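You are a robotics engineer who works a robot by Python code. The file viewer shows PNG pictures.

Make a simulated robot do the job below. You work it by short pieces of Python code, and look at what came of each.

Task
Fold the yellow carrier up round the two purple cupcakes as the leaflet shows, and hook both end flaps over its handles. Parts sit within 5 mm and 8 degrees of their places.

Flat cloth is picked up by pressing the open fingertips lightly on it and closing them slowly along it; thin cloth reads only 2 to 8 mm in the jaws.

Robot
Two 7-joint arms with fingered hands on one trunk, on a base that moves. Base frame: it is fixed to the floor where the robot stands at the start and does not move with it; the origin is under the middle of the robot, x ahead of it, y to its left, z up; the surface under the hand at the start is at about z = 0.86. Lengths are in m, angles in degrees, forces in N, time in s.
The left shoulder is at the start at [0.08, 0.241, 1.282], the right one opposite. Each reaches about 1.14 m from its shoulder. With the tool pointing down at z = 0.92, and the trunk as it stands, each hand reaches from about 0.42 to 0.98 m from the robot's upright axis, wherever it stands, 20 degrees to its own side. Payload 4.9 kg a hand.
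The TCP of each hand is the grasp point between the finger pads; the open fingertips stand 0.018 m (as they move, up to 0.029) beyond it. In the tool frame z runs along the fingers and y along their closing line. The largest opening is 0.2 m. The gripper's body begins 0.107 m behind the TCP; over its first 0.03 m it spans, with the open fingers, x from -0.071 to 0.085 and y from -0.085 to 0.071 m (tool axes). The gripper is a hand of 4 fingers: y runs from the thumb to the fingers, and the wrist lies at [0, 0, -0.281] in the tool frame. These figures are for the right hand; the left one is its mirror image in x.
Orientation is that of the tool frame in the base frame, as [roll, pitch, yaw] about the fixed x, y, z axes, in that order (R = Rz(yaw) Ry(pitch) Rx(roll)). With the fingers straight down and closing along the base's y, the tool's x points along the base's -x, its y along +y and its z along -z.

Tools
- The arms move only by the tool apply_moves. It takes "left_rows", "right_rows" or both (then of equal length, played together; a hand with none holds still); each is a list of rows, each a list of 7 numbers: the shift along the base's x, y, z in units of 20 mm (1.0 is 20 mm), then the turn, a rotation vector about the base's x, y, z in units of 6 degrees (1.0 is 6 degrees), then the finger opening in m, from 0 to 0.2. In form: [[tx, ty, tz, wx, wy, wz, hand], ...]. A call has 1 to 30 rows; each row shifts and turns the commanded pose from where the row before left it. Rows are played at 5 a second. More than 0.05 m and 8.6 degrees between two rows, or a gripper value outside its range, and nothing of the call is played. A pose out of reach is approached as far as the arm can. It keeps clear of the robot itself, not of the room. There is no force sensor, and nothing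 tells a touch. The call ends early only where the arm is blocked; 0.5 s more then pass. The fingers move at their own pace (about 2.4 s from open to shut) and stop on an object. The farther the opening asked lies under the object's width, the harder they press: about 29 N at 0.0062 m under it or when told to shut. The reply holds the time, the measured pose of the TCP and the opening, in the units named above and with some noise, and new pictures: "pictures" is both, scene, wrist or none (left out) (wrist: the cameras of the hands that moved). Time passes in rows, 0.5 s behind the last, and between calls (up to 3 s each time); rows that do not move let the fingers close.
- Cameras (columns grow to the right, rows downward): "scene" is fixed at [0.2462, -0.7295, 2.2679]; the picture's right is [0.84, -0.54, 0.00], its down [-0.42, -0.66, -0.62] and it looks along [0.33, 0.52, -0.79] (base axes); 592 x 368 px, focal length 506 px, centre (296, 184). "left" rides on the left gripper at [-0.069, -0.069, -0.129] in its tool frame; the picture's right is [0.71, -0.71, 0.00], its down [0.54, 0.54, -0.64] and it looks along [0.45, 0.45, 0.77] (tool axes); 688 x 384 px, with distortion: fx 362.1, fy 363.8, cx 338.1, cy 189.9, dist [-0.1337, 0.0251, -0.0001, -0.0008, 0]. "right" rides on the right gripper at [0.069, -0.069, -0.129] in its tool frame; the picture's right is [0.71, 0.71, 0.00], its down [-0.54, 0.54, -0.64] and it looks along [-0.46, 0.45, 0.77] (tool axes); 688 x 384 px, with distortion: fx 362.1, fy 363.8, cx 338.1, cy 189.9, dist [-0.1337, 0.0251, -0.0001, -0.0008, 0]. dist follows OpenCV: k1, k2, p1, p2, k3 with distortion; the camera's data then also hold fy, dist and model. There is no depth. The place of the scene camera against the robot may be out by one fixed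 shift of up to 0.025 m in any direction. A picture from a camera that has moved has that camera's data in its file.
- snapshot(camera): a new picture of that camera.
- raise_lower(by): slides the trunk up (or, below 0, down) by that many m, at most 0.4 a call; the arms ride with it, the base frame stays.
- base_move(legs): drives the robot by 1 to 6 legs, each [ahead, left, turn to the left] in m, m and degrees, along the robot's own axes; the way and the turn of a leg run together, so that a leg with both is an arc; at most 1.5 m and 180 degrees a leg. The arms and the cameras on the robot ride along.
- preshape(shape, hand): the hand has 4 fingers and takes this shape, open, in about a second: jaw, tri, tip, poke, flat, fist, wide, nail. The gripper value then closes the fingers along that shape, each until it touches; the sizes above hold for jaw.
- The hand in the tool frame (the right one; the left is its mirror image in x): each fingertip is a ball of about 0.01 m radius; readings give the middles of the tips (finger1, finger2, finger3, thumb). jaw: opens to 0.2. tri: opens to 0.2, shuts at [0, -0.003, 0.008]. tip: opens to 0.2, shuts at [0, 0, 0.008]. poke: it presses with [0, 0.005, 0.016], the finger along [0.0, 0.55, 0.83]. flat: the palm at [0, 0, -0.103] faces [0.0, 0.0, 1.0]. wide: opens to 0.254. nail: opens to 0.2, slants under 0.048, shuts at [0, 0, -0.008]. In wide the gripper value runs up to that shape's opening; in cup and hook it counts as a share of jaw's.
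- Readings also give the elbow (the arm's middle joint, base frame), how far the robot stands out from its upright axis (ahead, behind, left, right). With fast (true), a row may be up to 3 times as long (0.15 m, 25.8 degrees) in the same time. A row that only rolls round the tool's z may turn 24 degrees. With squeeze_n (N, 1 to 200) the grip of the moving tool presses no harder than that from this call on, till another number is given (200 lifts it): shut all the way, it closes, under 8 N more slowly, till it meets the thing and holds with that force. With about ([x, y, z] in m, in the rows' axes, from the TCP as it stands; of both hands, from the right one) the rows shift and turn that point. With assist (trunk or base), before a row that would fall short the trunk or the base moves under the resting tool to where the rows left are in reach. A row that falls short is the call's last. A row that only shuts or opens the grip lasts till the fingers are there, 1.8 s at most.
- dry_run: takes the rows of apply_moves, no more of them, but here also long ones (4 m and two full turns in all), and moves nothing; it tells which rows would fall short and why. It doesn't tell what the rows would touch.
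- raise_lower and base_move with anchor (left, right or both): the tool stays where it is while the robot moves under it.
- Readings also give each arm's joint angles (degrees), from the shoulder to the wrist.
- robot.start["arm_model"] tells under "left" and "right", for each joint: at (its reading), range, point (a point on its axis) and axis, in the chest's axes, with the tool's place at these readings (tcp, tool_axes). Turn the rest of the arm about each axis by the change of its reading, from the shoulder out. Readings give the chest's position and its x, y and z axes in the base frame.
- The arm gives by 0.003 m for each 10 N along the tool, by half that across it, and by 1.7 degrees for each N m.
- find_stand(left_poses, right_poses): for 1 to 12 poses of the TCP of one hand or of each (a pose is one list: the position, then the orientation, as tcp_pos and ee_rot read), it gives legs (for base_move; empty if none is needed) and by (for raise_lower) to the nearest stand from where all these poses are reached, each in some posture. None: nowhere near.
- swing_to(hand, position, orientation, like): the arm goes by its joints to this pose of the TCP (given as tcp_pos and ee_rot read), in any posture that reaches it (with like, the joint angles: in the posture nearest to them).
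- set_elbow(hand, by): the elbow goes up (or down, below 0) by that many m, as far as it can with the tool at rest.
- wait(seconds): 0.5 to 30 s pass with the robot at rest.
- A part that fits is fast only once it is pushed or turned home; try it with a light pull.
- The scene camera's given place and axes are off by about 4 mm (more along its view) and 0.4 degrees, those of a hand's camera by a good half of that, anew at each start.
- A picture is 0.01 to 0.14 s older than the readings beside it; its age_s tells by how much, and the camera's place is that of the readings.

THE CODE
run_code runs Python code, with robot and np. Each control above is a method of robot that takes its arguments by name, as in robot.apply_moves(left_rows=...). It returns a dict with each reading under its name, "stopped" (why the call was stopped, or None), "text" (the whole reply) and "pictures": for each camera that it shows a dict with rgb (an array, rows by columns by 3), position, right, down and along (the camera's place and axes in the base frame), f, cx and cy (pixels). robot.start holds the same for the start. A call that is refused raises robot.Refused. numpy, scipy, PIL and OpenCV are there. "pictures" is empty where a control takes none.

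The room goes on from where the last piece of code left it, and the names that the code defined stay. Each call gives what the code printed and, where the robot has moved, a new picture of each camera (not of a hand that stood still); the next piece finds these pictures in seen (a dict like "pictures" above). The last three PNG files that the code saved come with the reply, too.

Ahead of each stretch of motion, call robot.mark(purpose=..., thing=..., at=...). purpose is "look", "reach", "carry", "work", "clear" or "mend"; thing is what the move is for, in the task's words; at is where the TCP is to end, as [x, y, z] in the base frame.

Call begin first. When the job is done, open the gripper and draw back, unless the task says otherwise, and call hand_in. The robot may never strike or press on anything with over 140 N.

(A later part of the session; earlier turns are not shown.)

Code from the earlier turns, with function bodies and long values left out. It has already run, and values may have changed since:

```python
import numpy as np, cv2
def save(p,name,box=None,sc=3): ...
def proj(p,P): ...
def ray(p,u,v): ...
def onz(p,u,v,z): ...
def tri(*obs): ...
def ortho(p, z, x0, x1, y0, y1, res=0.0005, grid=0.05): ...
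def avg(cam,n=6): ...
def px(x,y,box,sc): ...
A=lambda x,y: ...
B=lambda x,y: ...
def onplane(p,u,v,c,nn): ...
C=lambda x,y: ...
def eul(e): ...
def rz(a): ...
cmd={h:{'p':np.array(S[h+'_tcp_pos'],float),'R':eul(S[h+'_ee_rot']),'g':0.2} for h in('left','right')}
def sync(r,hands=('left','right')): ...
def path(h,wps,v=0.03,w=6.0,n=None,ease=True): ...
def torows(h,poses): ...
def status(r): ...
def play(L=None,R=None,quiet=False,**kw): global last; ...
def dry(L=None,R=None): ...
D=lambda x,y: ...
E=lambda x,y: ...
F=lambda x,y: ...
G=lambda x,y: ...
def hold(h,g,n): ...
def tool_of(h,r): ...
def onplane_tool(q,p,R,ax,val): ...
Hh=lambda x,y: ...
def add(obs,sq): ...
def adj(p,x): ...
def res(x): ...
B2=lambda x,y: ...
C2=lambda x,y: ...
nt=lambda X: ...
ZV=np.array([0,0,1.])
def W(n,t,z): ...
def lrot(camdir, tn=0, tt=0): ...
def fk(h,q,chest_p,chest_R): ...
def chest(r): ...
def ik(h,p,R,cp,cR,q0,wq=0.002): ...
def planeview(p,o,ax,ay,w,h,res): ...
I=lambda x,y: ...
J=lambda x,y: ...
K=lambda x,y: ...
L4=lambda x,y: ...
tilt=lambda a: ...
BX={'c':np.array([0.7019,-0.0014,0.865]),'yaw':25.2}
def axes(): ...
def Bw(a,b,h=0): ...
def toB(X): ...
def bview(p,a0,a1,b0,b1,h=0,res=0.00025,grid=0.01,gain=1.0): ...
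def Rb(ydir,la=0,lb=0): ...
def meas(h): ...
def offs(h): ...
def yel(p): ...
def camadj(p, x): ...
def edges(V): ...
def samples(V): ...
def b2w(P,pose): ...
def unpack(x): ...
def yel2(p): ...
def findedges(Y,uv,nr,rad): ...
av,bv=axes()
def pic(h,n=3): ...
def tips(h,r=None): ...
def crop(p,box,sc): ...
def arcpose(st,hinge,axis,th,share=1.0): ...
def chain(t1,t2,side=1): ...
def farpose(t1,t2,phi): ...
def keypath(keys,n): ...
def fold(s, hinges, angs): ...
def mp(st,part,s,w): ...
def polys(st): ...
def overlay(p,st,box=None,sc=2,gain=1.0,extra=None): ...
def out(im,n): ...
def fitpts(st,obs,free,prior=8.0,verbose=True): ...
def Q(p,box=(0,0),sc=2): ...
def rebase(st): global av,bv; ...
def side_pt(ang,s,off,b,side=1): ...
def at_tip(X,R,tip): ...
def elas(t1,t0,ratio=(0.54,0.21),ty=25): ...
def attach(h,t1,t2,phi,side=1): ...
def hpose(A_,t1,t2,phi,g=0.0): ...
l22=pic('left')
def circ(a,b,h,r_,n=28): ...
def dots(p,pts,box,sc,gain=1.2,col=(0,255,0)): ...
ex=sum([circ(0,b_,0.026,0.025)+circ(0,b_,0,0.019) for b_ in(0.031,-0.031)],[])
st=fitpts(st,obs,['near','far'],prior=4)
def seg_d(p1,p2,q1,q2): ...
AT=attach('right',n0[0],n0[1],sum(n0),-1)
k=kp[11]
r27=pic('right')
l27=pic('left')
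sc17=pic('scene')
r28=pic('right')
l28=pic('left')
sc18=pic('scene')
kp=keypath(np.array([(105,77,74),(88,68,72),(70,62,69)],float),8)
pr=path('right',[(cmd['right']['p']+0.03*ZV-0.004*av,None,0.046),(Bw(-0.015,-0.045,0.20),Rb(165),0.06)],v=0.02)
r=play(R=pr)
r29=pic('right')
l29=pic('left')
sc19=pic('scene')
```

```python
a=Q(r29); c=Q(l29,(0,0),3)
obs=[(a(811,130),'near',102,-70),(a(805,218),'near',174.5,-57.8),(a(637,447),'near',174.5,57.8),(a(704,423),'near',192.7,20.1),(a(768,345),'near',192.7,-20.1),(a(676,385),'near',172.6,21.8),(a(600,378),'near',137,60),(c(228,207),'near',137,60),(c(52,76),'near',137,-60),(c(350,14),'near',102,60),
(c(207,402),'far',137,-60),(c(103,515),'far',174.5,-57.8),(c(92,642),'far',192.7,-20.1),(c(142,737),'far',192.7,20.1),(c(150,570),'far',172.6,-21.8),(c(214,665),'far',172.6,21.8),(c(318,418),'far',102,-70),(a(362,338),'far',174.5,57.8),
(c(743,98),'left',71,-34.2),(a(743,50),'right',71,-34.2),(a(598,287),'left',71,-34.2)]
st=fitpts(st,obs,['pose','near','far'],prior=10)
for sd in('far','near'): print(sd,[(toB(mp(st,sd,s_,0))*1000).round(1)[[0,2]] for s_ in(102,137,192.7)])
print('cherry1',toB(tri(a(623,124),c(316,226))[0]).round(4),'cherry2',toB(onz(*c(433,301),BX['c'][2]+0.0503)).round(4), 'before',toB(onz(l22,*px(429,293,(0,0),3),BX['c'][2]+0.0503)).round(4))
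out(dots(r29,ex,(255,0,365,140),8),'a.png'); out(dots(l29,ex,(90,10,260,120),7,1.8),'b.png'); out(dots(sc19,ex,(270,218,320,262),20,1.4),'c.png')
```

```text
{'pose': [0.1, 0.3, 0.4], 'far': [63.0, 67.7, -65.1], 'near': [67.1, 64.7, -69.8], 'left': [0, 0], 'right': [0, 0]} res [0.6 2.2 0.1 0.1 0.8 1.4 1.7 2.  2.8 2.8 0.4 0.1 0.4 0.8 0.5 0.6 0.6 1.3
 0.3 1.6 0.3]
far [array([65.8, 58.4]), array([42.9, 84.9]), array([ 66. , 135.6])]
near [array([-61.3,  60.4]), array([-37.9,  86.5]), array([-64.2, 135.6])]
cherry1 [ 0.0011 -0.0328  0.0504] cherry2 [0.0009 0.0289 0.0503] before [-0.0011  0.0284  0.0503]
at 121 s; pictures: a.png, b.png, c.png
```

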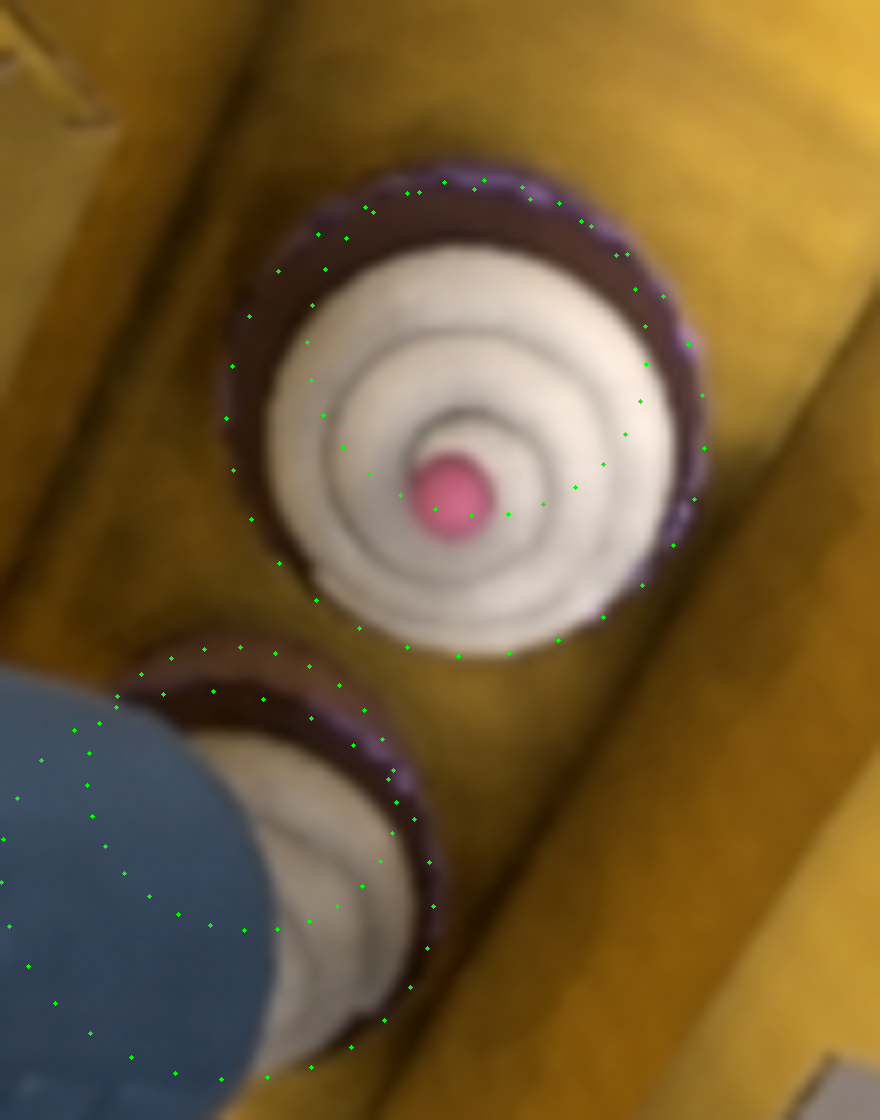

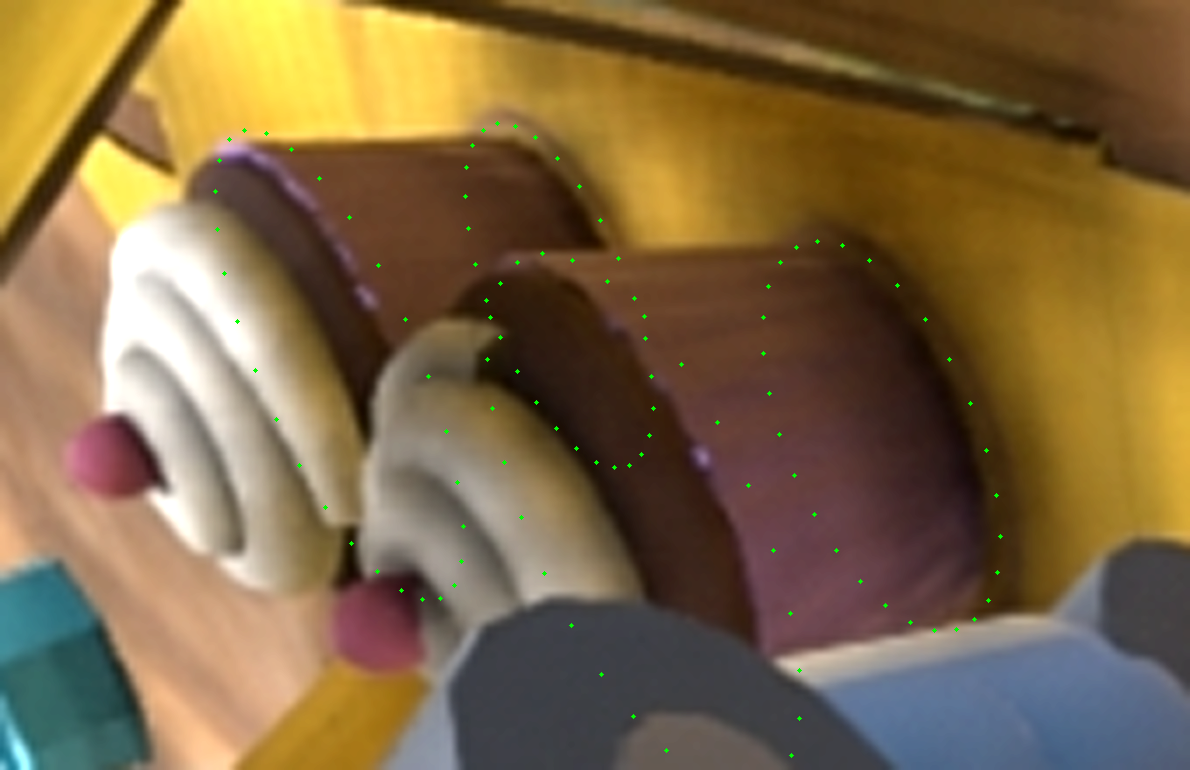

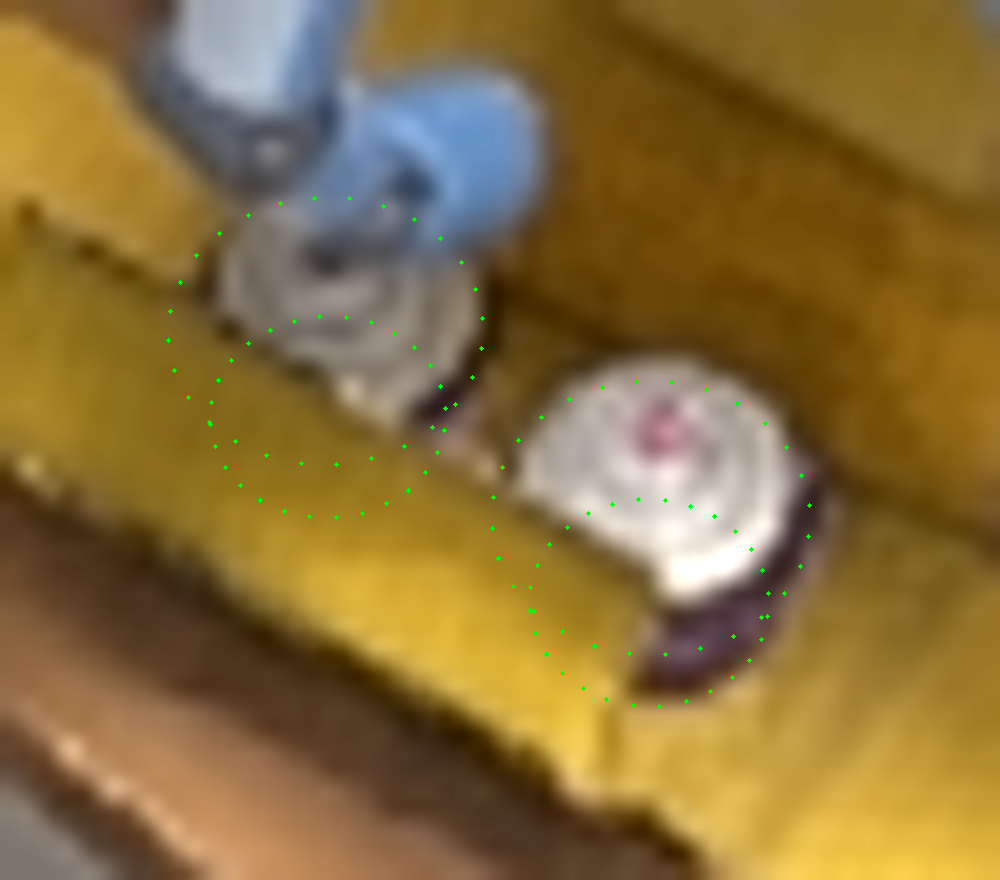

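```python
rebase(st)
robot.mark(purpose='reach',thing='both handles of the carrier',at=[float(x) for x in Bw(0.001,0,0.098)])
r=robot.preshape(shape='jaw',hand='right'); last=r; cmd['right']['g']=0.2
RG=Rb(135); oR=np.array([-0.0022,-0.0012,0.0005])
pr=path('right',[(Bw(0.001,-0.005,0.165)+oR,RG,0.195),(Bw(0.0015,0,0.099)+oR,RG,0.19)],v=0.018)
r=play(R=pr); print((toB(meas('right'))*1000).round(1),(tips('right')*1000).round(1))
r30=pic('right'); out(overlay(r30,st),'a.png'); sc20=pic('scene'); out(overlay(sc20,st,(220,140,400,330),6),'c.png')
```

```text
t 125.1 stopped None
left [0.6342, 0.1439, 0.8882] [149.5, 27.3, 62.5] g 0.0251 err mm [ 1.1 -0.4  3. ] deg [-0.2  0.3 -0.2] J [67.1, 61.3, -99.5, 106.2, 92.4, -64.9, -11.4] elb [0.1496, 0.3844, 1.129]
right [0.6965, -0.0031, 0.9615] [180.0, -0.1, -111.0] g 0.1888 err mm [ 2.1 -0.3 -0.6] deg [-0.1  0.   0.1] J [27.3, 80.2, -95.8, 108.1, 78.7, -87.6, -51.9] elb [0.7728, -0.414, 1.2681]
[ 0.8 -1.3 98.9] [[-72.2 -76.1  91. ]
 [-73.3  72.8  91.1]
 [ 74.6  73.6  90.8]
 [ 75.4 -75.5  90. ]]
at 125 s; pictures: scene, right, a.png, c.png
```

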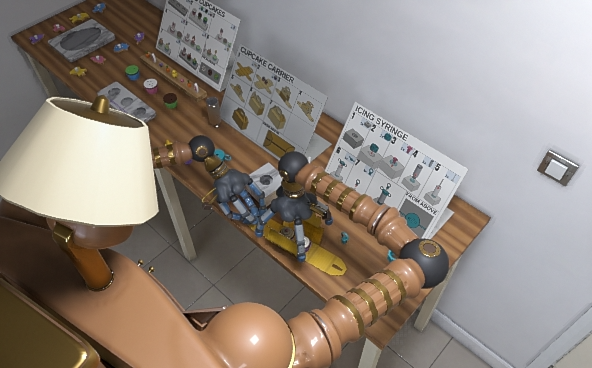

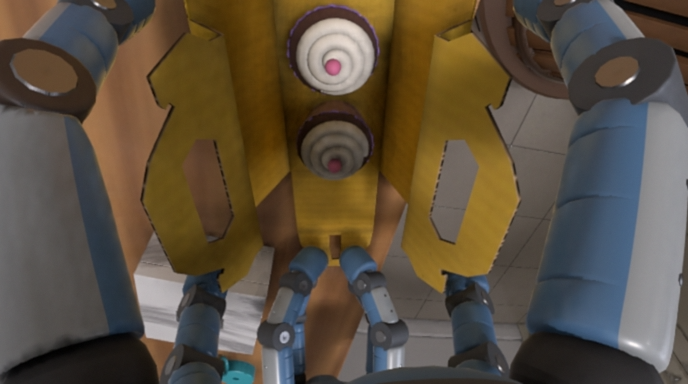

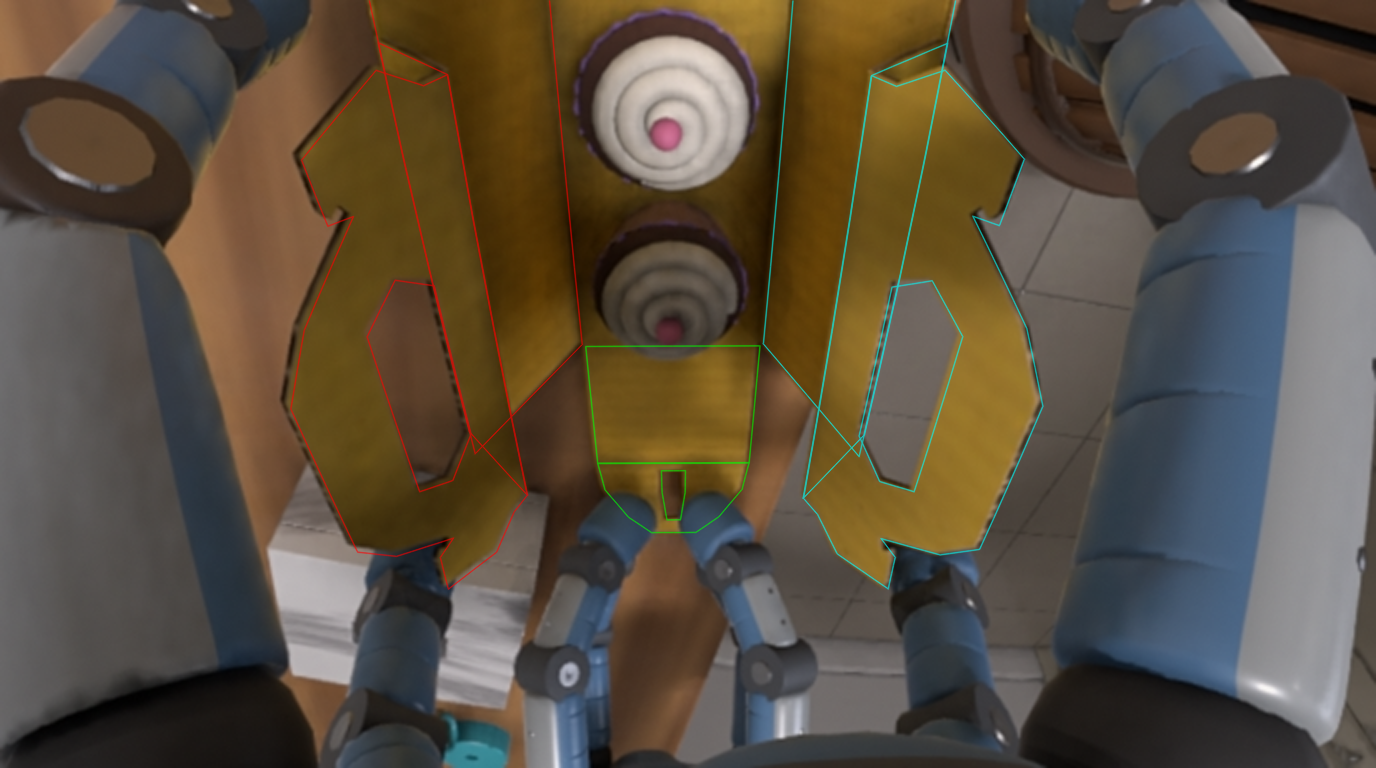

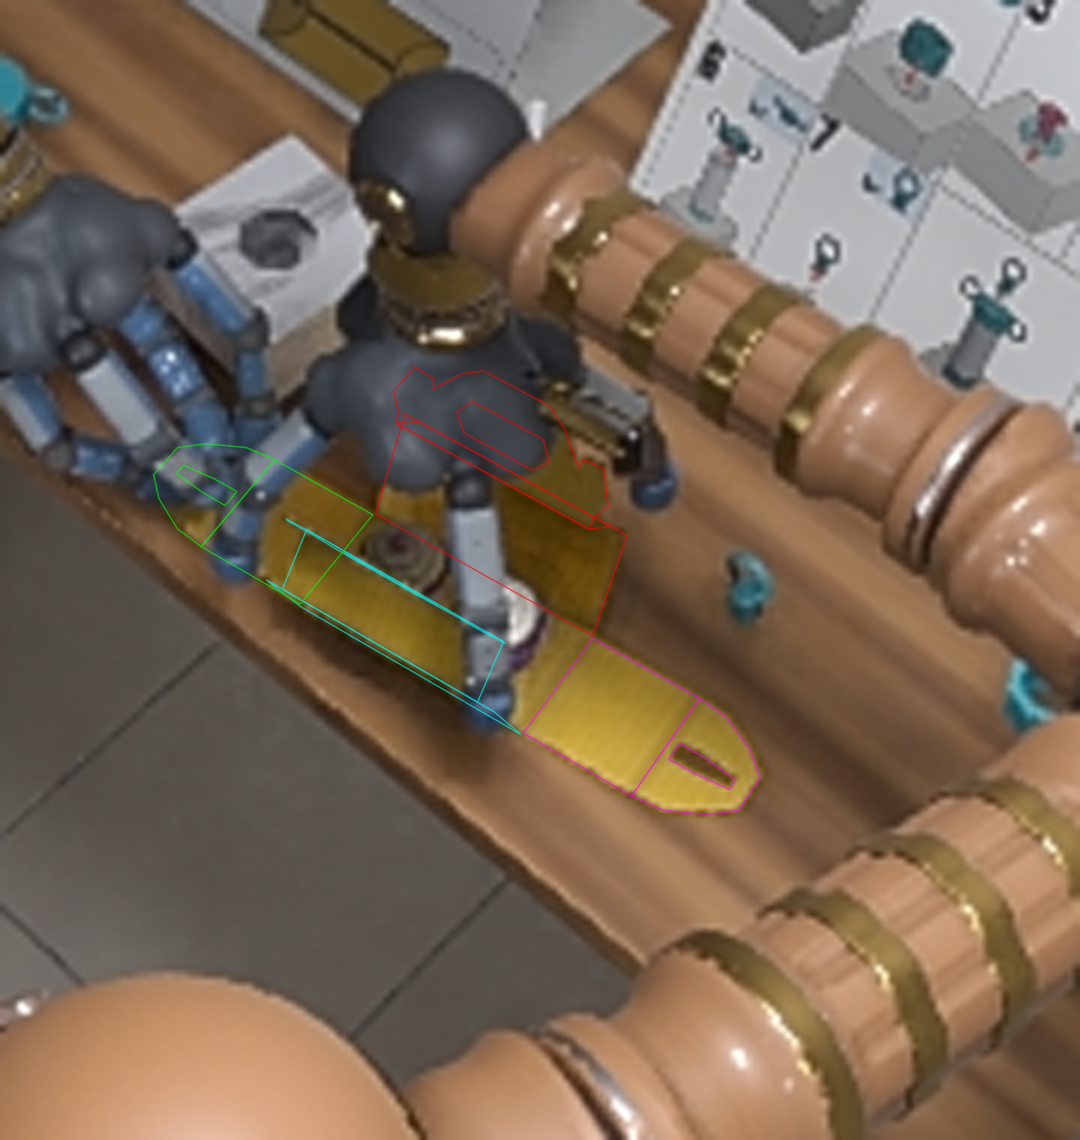

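```python
robot.mark(purpose='work',thing='bring the two handles together and press the roofs flat',at=[float(x) for x in Bw(0,0,0.084)])
oR=oR+0.001*bv
pr=path('right',[(Bw(0.001,0,0.098)+oR,RG,0.135),(Bw(0.0005,0,0.094)+oR,RG,0.07)],n=9,ease=False)
pr=[(p,R_,g) for (p,R_,_),g in zip(pr,np.linspace(0.175,0.07,9))]
r=play(R=pr,squeeze_n=20); print((toB(meas('right'))*1000).round(1),(tips('right')*1000).round(1))
st['far']=[77,72,-72]; st['near']=[77,72,-74]
r31=pic('right'); out(overlay(r31,st),'a.png'); l31=pic('left'); out(overlay(l31,st,(0,0,450,384),3,1.5),'b.png')
```

```text
t 131.2 stopped None
left [0.6343, 0.1439, 0.8882] [149.5, 27.3, 62.5] g 0.0257 err mm [ 1.2 -0.4  3. ] deg [-0.2  0.3 -0.2] J [67.1, 61.3, -99.5, 106.2, 92.4, -64.9, -11.4] elb [0.1496, 0.3844, 1.129]
right [0.6953, -0.001, 0.9565] [180.0, 0.0, -111.0] g 0.0696 err mm [ 2.2  1.3 -0.6] deg [-0.   0.   0.1] J [27.1, 79.8, -96.1, 108.0, 78.2, -87.4, -51.8] elb [0.7756, -0.4111, 1.2657]
[ 0.6  1.1 93.9] [[-31.8 -31.4  85.6]
 [-30.7  32.4  86.2]
 [ 34.2  35.2  85.6]
 [ 31.5 -29.3  86.3]]
at 131 s; pictures: scene, right, a.png, b.png
```

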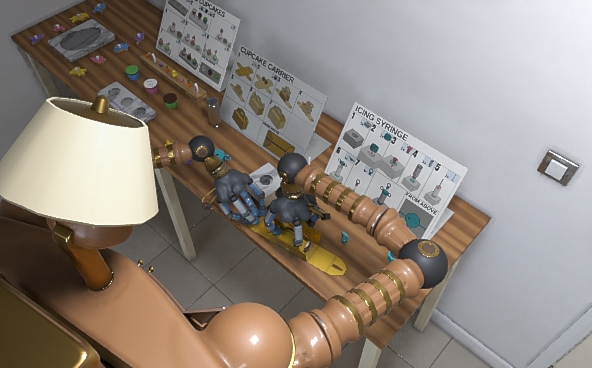

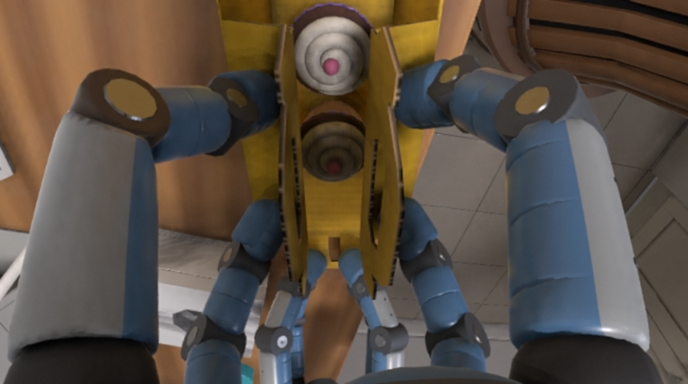

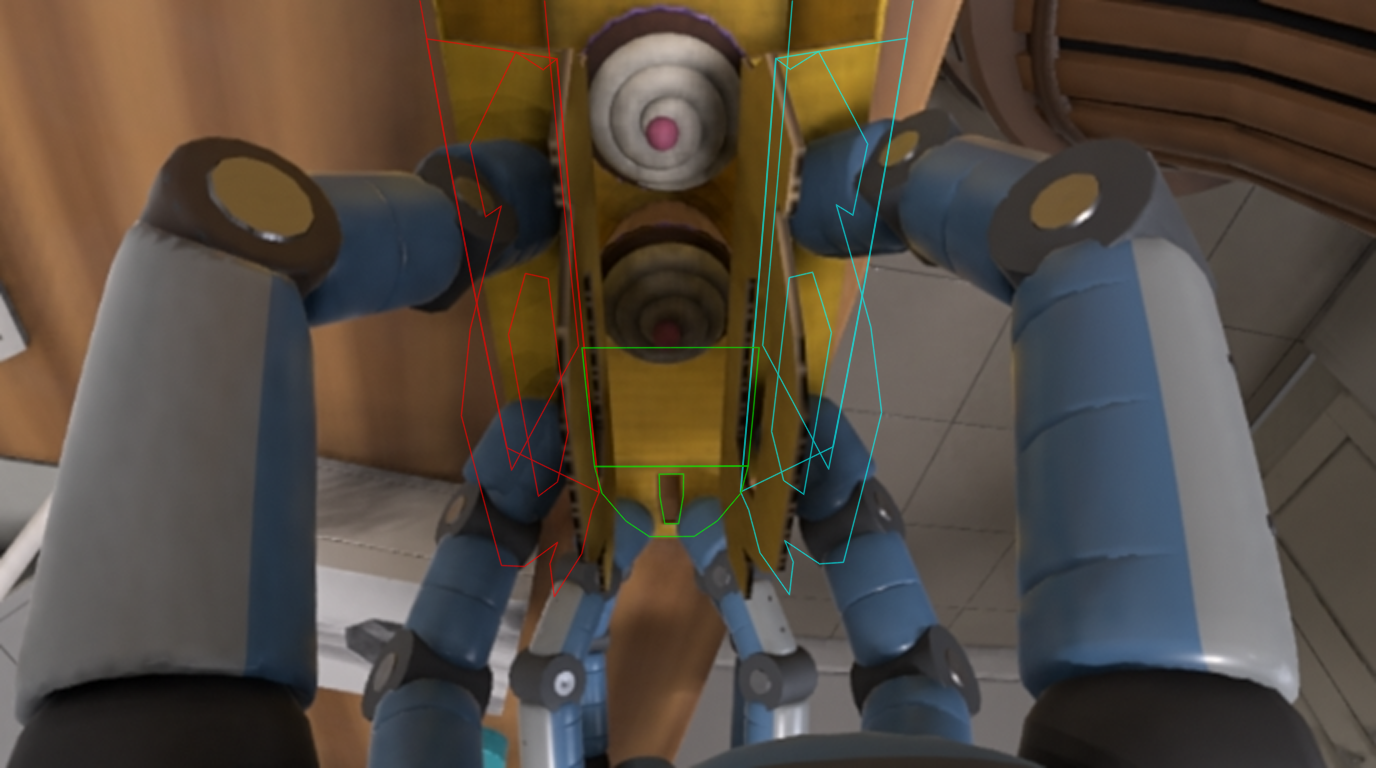

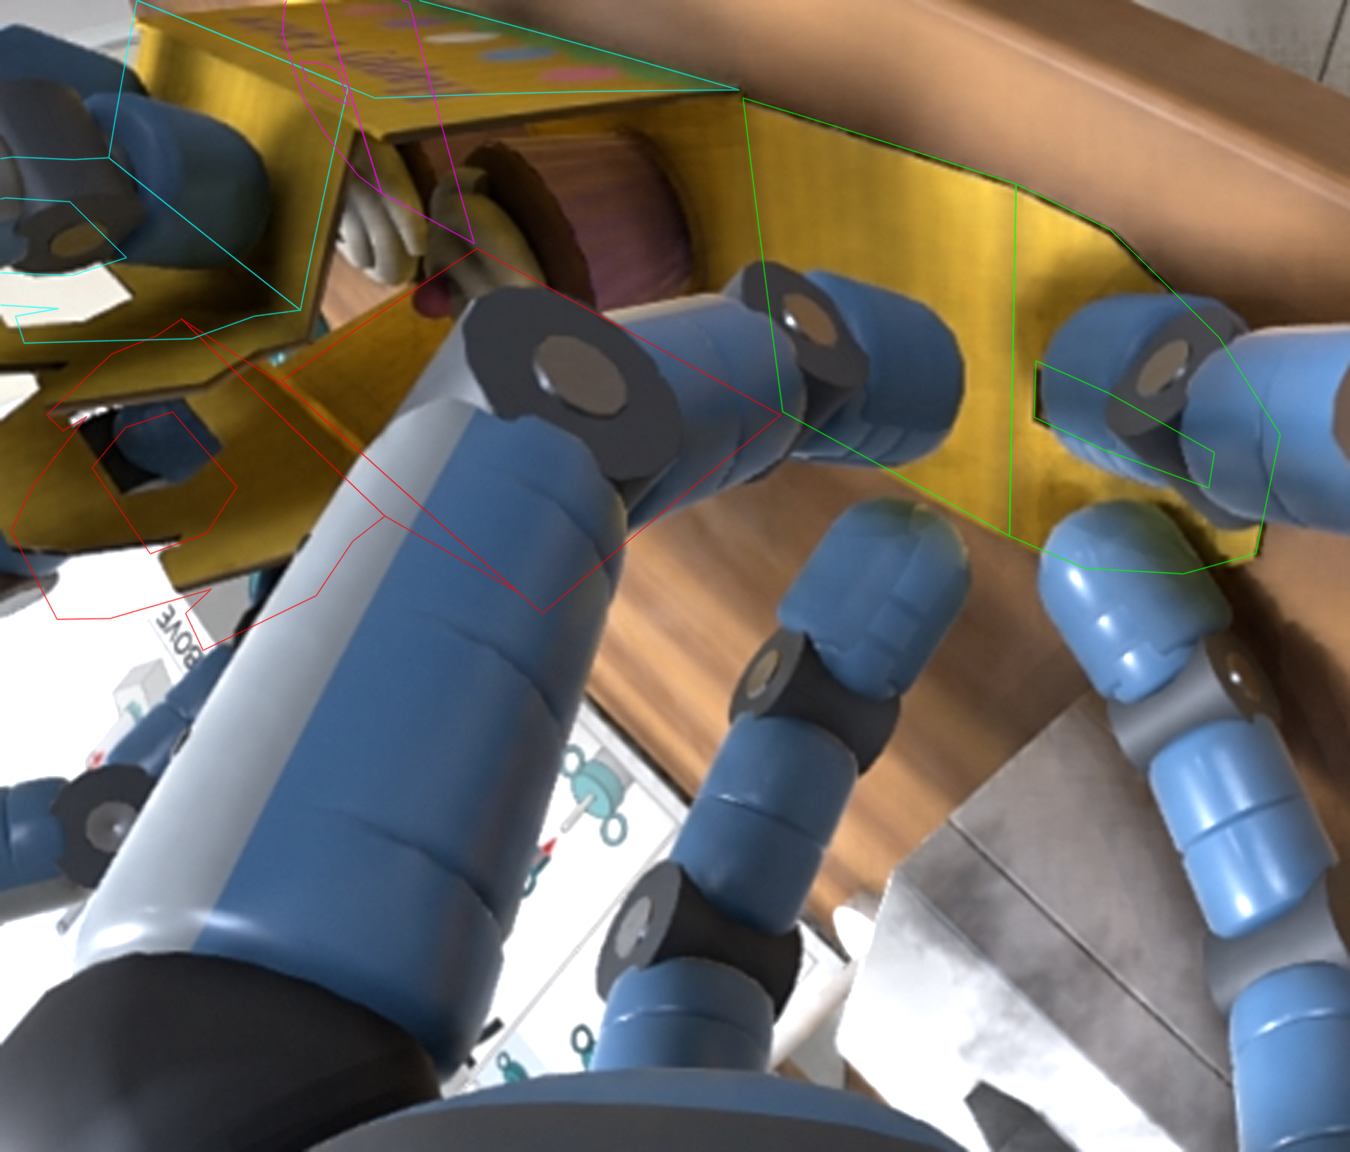

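```python
print(st, oR)
print({h:(toB(cmd[h]['p']),cmd[h]['g']) for h in cmd})
print(last.keys())
pR=pic('right',3);pL=pic('left',3);pS=pic('scene',3)
save(pR,'r.png');save(pL,'l.png');save(pS,'s.png')
```

```text
{'pose': [0, 0, 0], 'far': [77, 72, -72], 'near': [77, 72, -74], 'left': [0, 0], 'right': [0, 0]} [-0.00260505 -0.00028571  0.0005    ]
{'left': (array([0.00255499, 0.15914245, 0.02263915]), 0.025), 'right': (array([-0.00199751,  0.00079397,  0.0945    ]), np.float64(0.07))}
dict_keys(['stopped', 'text', 't', 'left_tcp_pos', 'left_ee_rot', 'left_grip_width', 'left_shape', 'left_fingertips', 'left_joint angles', 'left_elbow', 'right_tcp_pos', 'right_ee_rot', 'right_grip_width', 'right_shape', 'right_fingertips', 'right_joint angles', 'right_elbow', "right joints allow a turn about the tool's z of", 'trunk travel left (down, up)', 'robot x, y, heading', 'stands out', 'chest position', 'chest axes', 'pictures'])
at 131 s; pictures: s.png
```

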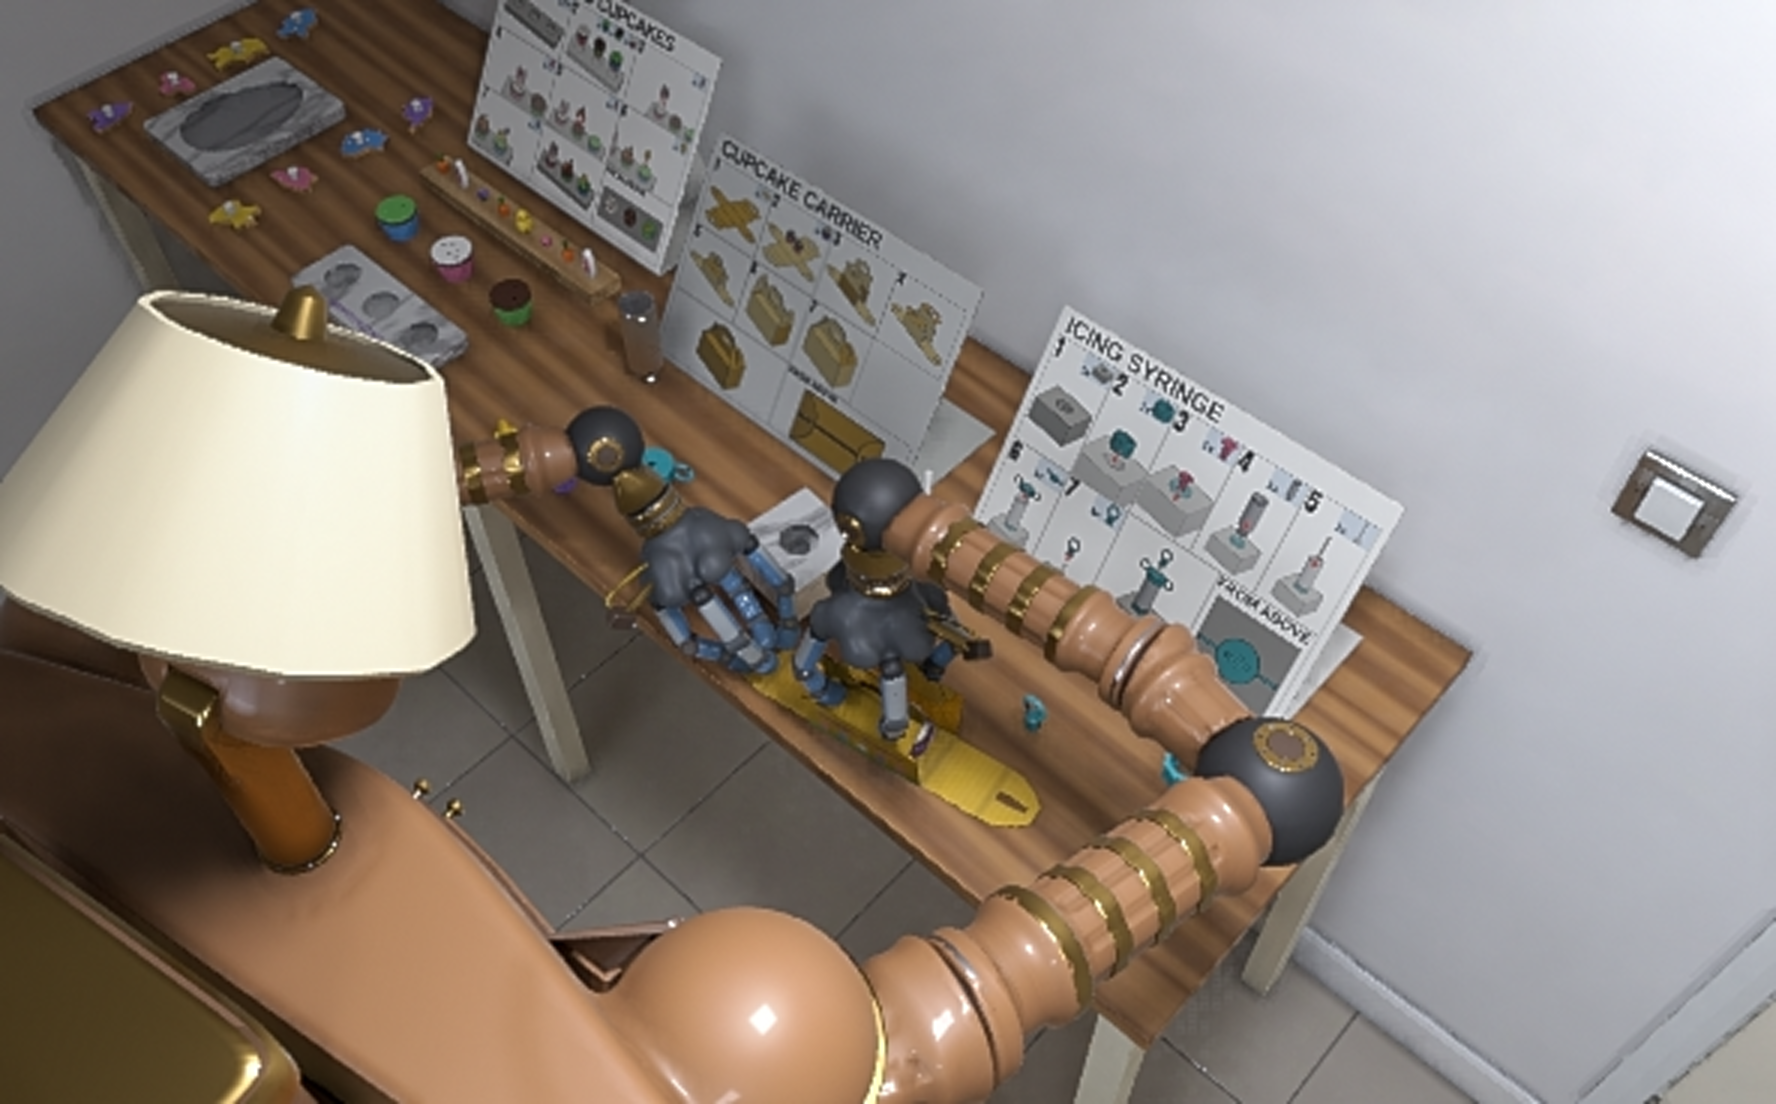

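```python
save(pR,'r1.png',sc=2);save(pL,'l1.png',sc=2)
print(last['text'])
print(tips('right')*1000, tips('left')*1000)
```

```text
t: 131.2
left_tcp_pos: [0.6343, 0.1439, 0.8882]
left_ee_rot: [149.5, 27.3, 62.5]
left_grip_width: 0.0257
left_shape: jaw
left_fingertips: [[-0.0216, 0.0002, 0.0085], [0.0002, 0.0218, 0.0077], [0.0221, 0.0004, 0.0079], [0.0002, -0.0219, 0.0082]]
left_joint angles: [67.1, 61.3, -99.5, 106.2, 92.4, -64.9, -11.4]
left_elbow: [0.1496, 0.3844, 1.129]
right_tcp_pos: [0.6953, -0.001, 0.9565]
right_ee_rot: [180.0, 0.0, -111.0]
right_grip_width: 0.0696
right_shape: jaw
right_fingertips: [[0.0459, 0.0, 0.0083], [-0.0001, 0.0443, 0.0077], [-0.0479, 0.0002, 0.0083], [-0.0003, -0.0434, 0.0076]]
right_joint angles: [27.1, 79.8, -96.1, 108.0, 78.2, -87.4, -51.8]
right_elbow: [0.7756, -0.4111, 1.2657]
right joints allow a turn about the tool's z of: [230.0, -120.0]
trunk travel left (down, up): [-0.368, 0.472]
robot x, y, heading: [0.1588, -0.2562, 25.4]
stands out: [0.676, 0.3, 0.676, 0.47]
chest position: [0.1593, -0.2523, 1.3503]
chest axes: [[0.9021, 0.4316, -0.0037], [-0.4316, 0.9021, -0.0009], [0.003, 0.0025, 1.0]]
[[-31.83028037 -31.40548404  85.59822952]
 [-30.74577456  32.44836352  86.19822952]
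 [ 34.23241094  35.18431111  85.59822952]
 [ 31.52273412 -29.30892615  86.29822952]] [[-11.3022193  140.75066345  29.08716394]
 [ 19.37163222 141.94577535  29.44288892]
 [ 19.18309526 165.26073042   9.59377499]
 [-12.06779694 164.70143101   9.35103909]]
at 131 s; pictures: r1.png, l1.png
```

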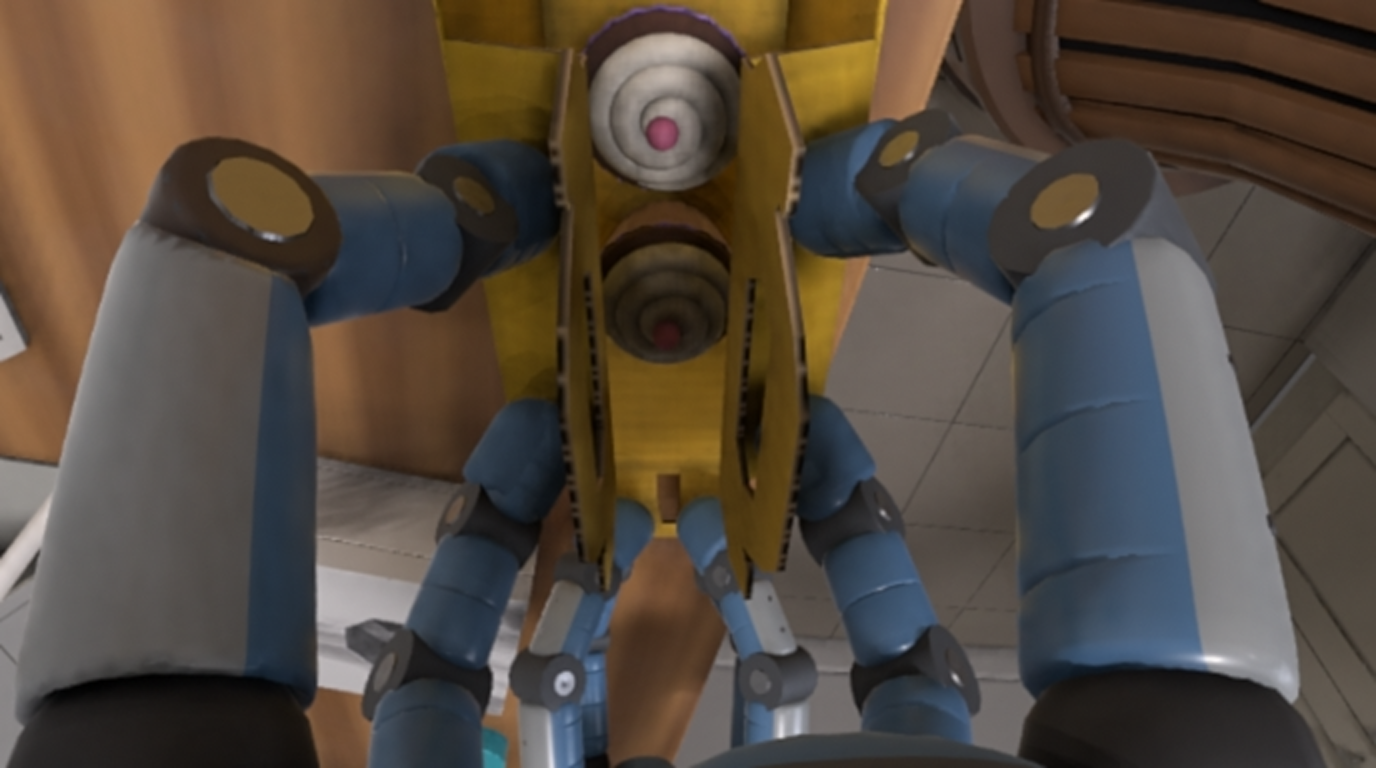

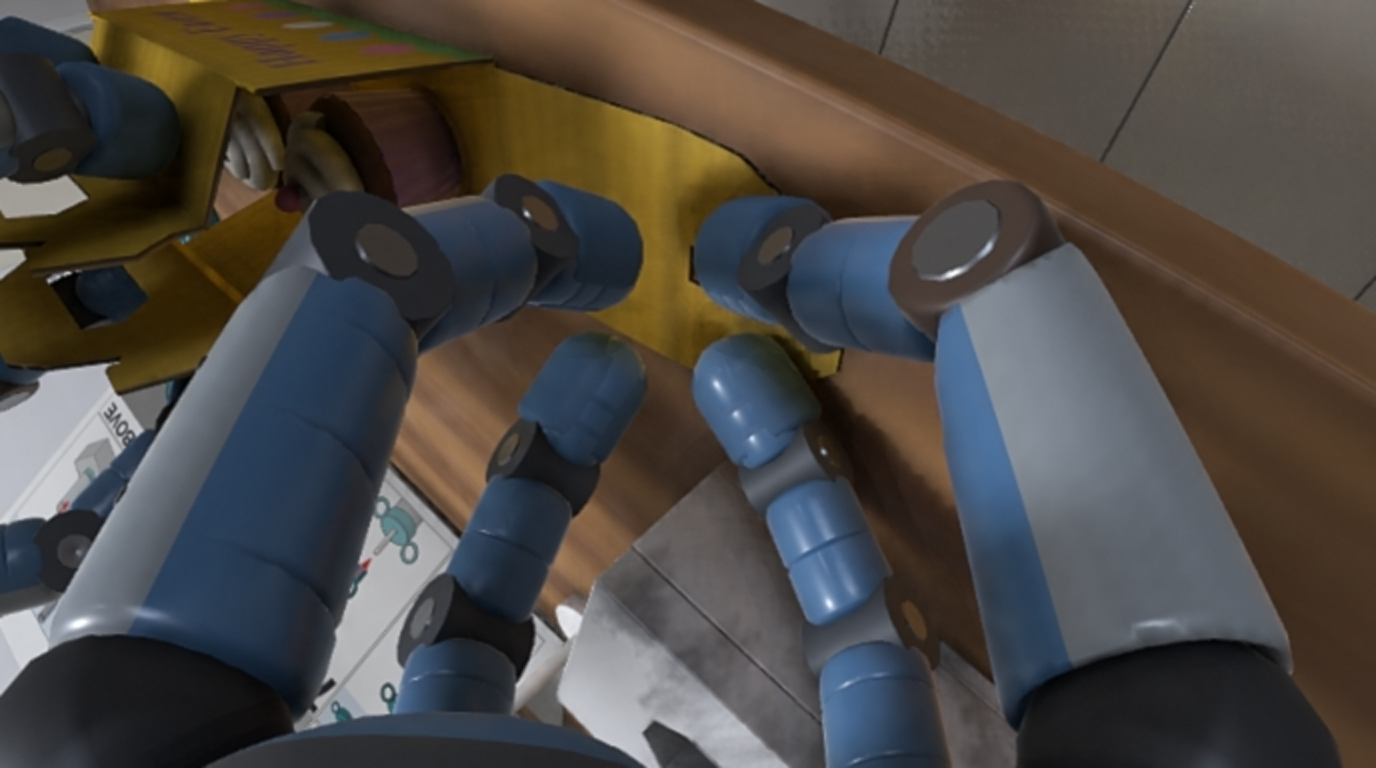

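```python
robot.mark(purpose="work",thing="yellow carrier: bring the two handles together",at=Bw(0,0,0.085).tolist())
P=path('right',[(Bw(0,0,0.0912)+oR,RG,0.042),(Bw(0,0,0.0858)+oR,RG,0.018)],n=8,ease=False)
P=P+[P[-1]]*2
r=play(R=P,squeeze_n=20)
print(tips('right')*1000)
pR=pic('right',3);pL=pic('left',3)
save(pR,'r1.png',sc=2);save(pL,'l1.png',sc=2)
```

```text
t 133.8 stopped None
left [0.6343, 0.1439, 0.8882] [149.5, 27.3, 62.5] g 0.0257 err mm [ 1.2 -0.4  3. ] deg [-0.2  0.3 -0.2] J [67.1, 61.3, -99.5, 106.2, 92.4, -64.9, -11.4] elb [0.1496, 0.3844, 1.129]
right [0.6947, -0.0022, 0.9491] [-179.8, -0.2, -111.0] g 0.022 err mm [2.1 0.3 0.2] deg [-0.3 -0.1  0.1] J [27.1, 79.3, -96.6, 107.7, 77.6, -87.1, -51.9] elb [0.772, -0.4094, 1.2634]
[[-10.56510106  -7.90682421  83.93840372]
 [ -9.88646975   7.50722123  83.46231261]
 [  8.56754969   8.31862976  83.35847385]
 [  8.17491765  -8.80377345  81.44297173]]
at 134 s; pictures: scene, right, r1.png, l1.png
```

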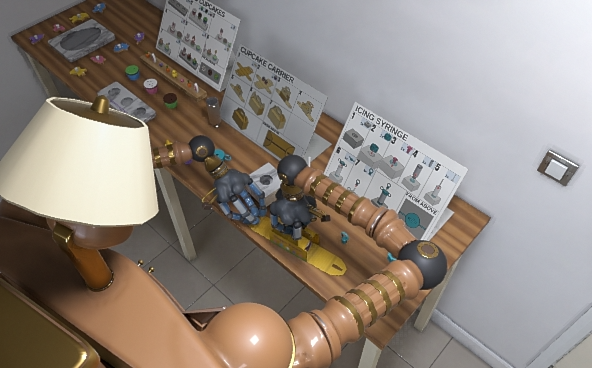

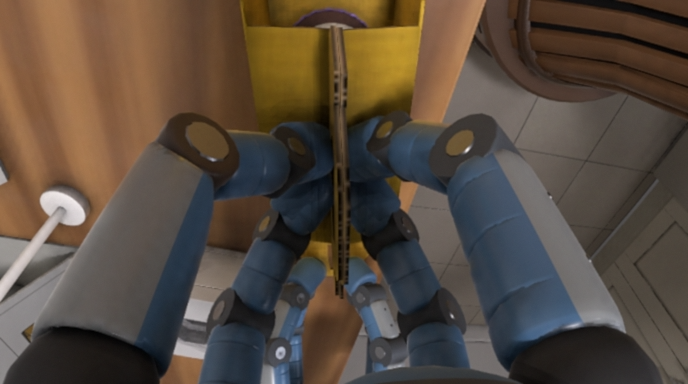

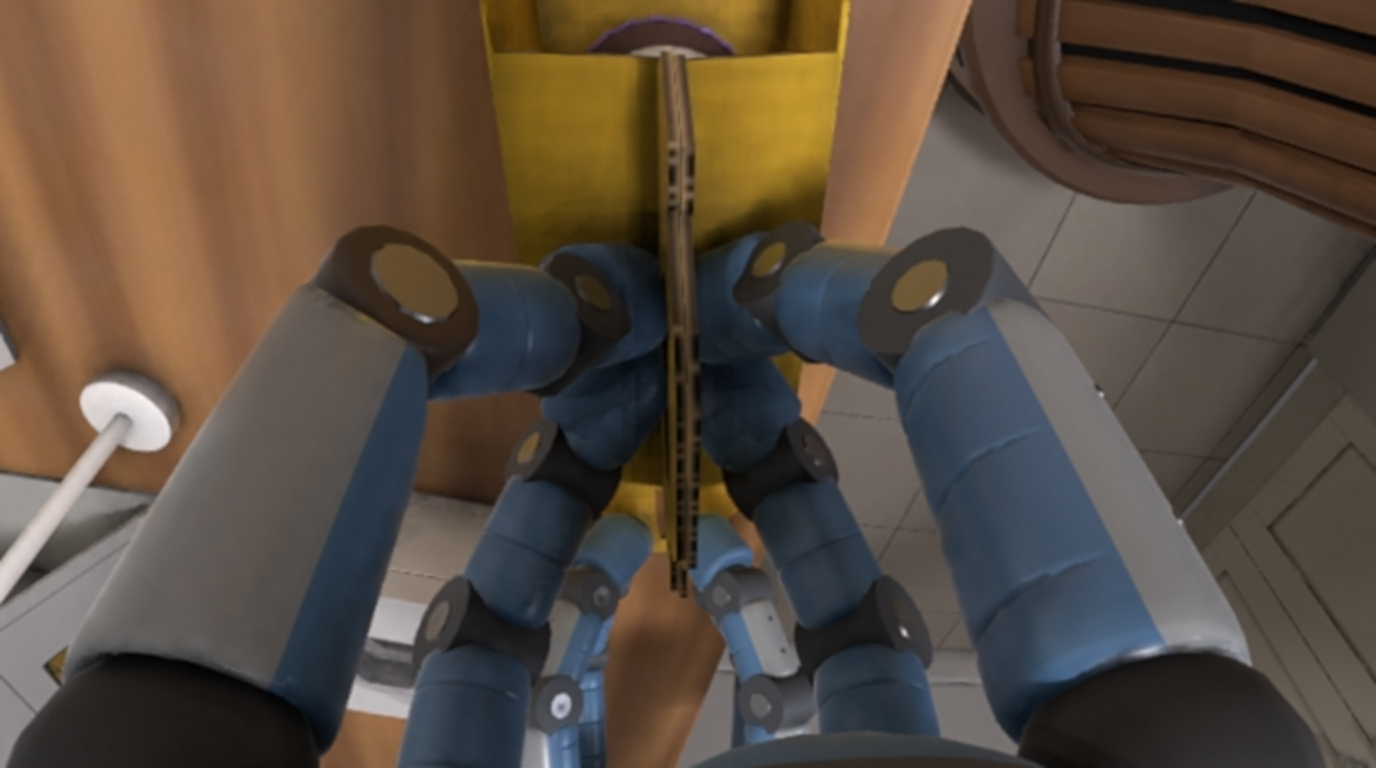

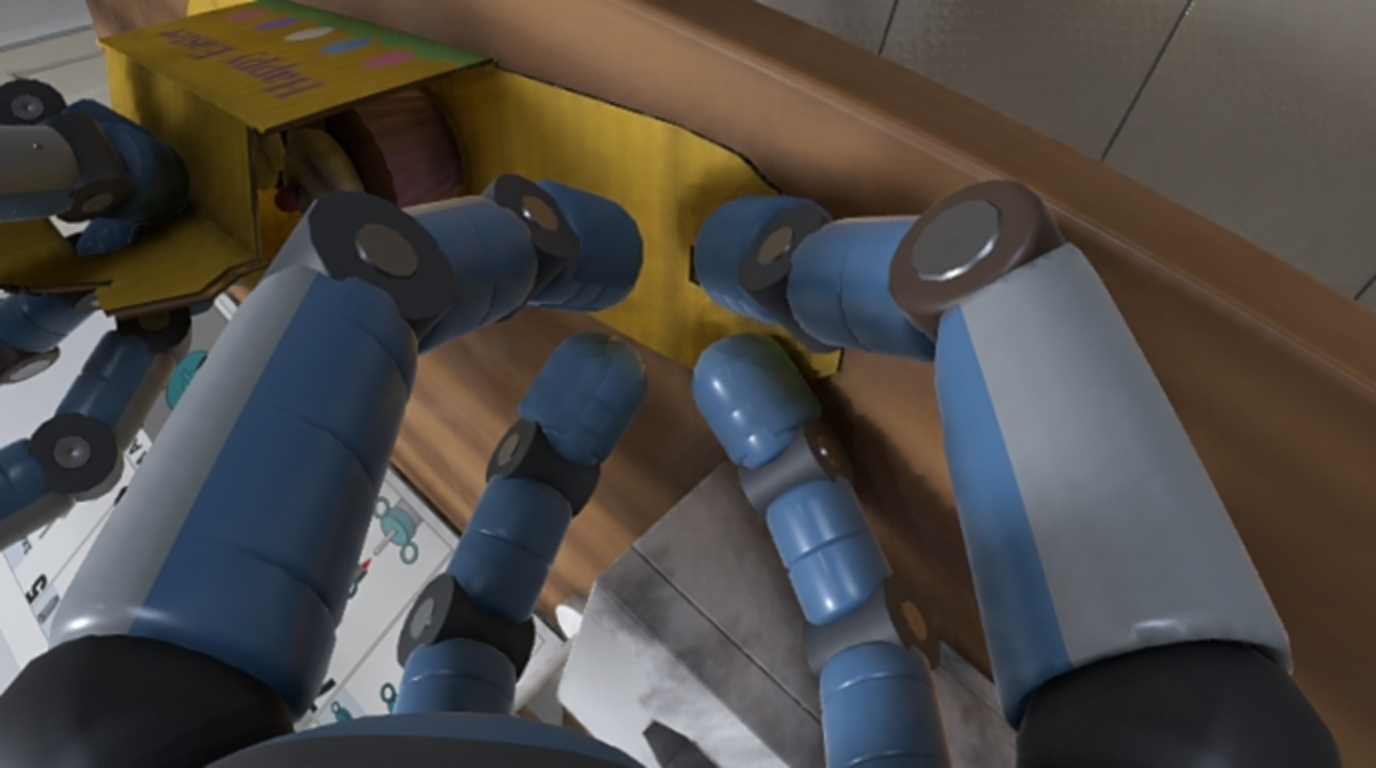

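```python
print(last['text'])
st['far']=[90,90,-90];st['near']=[90,90,-90]
out(overlay(pR,st,(200,0,480,320),4,1.3),'r1.png')
out(overlay(pL,st,(0,0,440,220),4,1.5),'l1.png')
```

```text
t: 133.8
left_tcp_pos: [0.6343, 0.1439, 0.8882]
left_ee_rot: [149.5, 27.3, 62.5]
left_grip_width: 0.0257
left_shape: jaw
left_fingertips: [[-0.0216, 0.0002, 0.0085], [0.0002, 0.0218, 0.0077], [0.0221, 0.0004, 0.0079], [0.0002, -0.0219, 0.0082]]
left_joint angles: [67.1, 61.3, -99.5, 106.2, 92.4, -64.9, -11.4]
left_elbow: [0.1496, 0.3844, 1.129]
right_tcp_pos: [0.6947, -0.0022, 0.9491]
right_ee_rot: [-179.8, -0.2, -111.0]
right_grip_width: 0.022
right_shape: jaw
right_fingertips: [[0.0129, 0.0014, 0.0026], [0.0015, 0.0118, 0.003], [-0.0121, -0.0007, 0.0031], [0.0003, -0.0125, 0.0051]]
right_joint angles: [27.1, 79.3, -96.6, 107.7, 77.6, -87.1, -51.9]
right_elbow: [0.772, -0.4094, 1.2634]
right joints allow a turn about the tool's z of: [230.0, -120.0]
trunk travel left (down, up): [-0.368, 0.472]
robot x, y, heading: [0.1588, -0.2562, 25.4]
stands out: [0.676, 0.3, 0.676, 0.47]
chest position: [0.1593, -0.2525, 1.3502]
chest axes: [[0.9021, 0.4315, -0.0037], [-0.4315, 0.9021, -0.0008], [0.003, 0.0023, 1.0]]
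at 134 s; pictures: r1.png, l1.png
```

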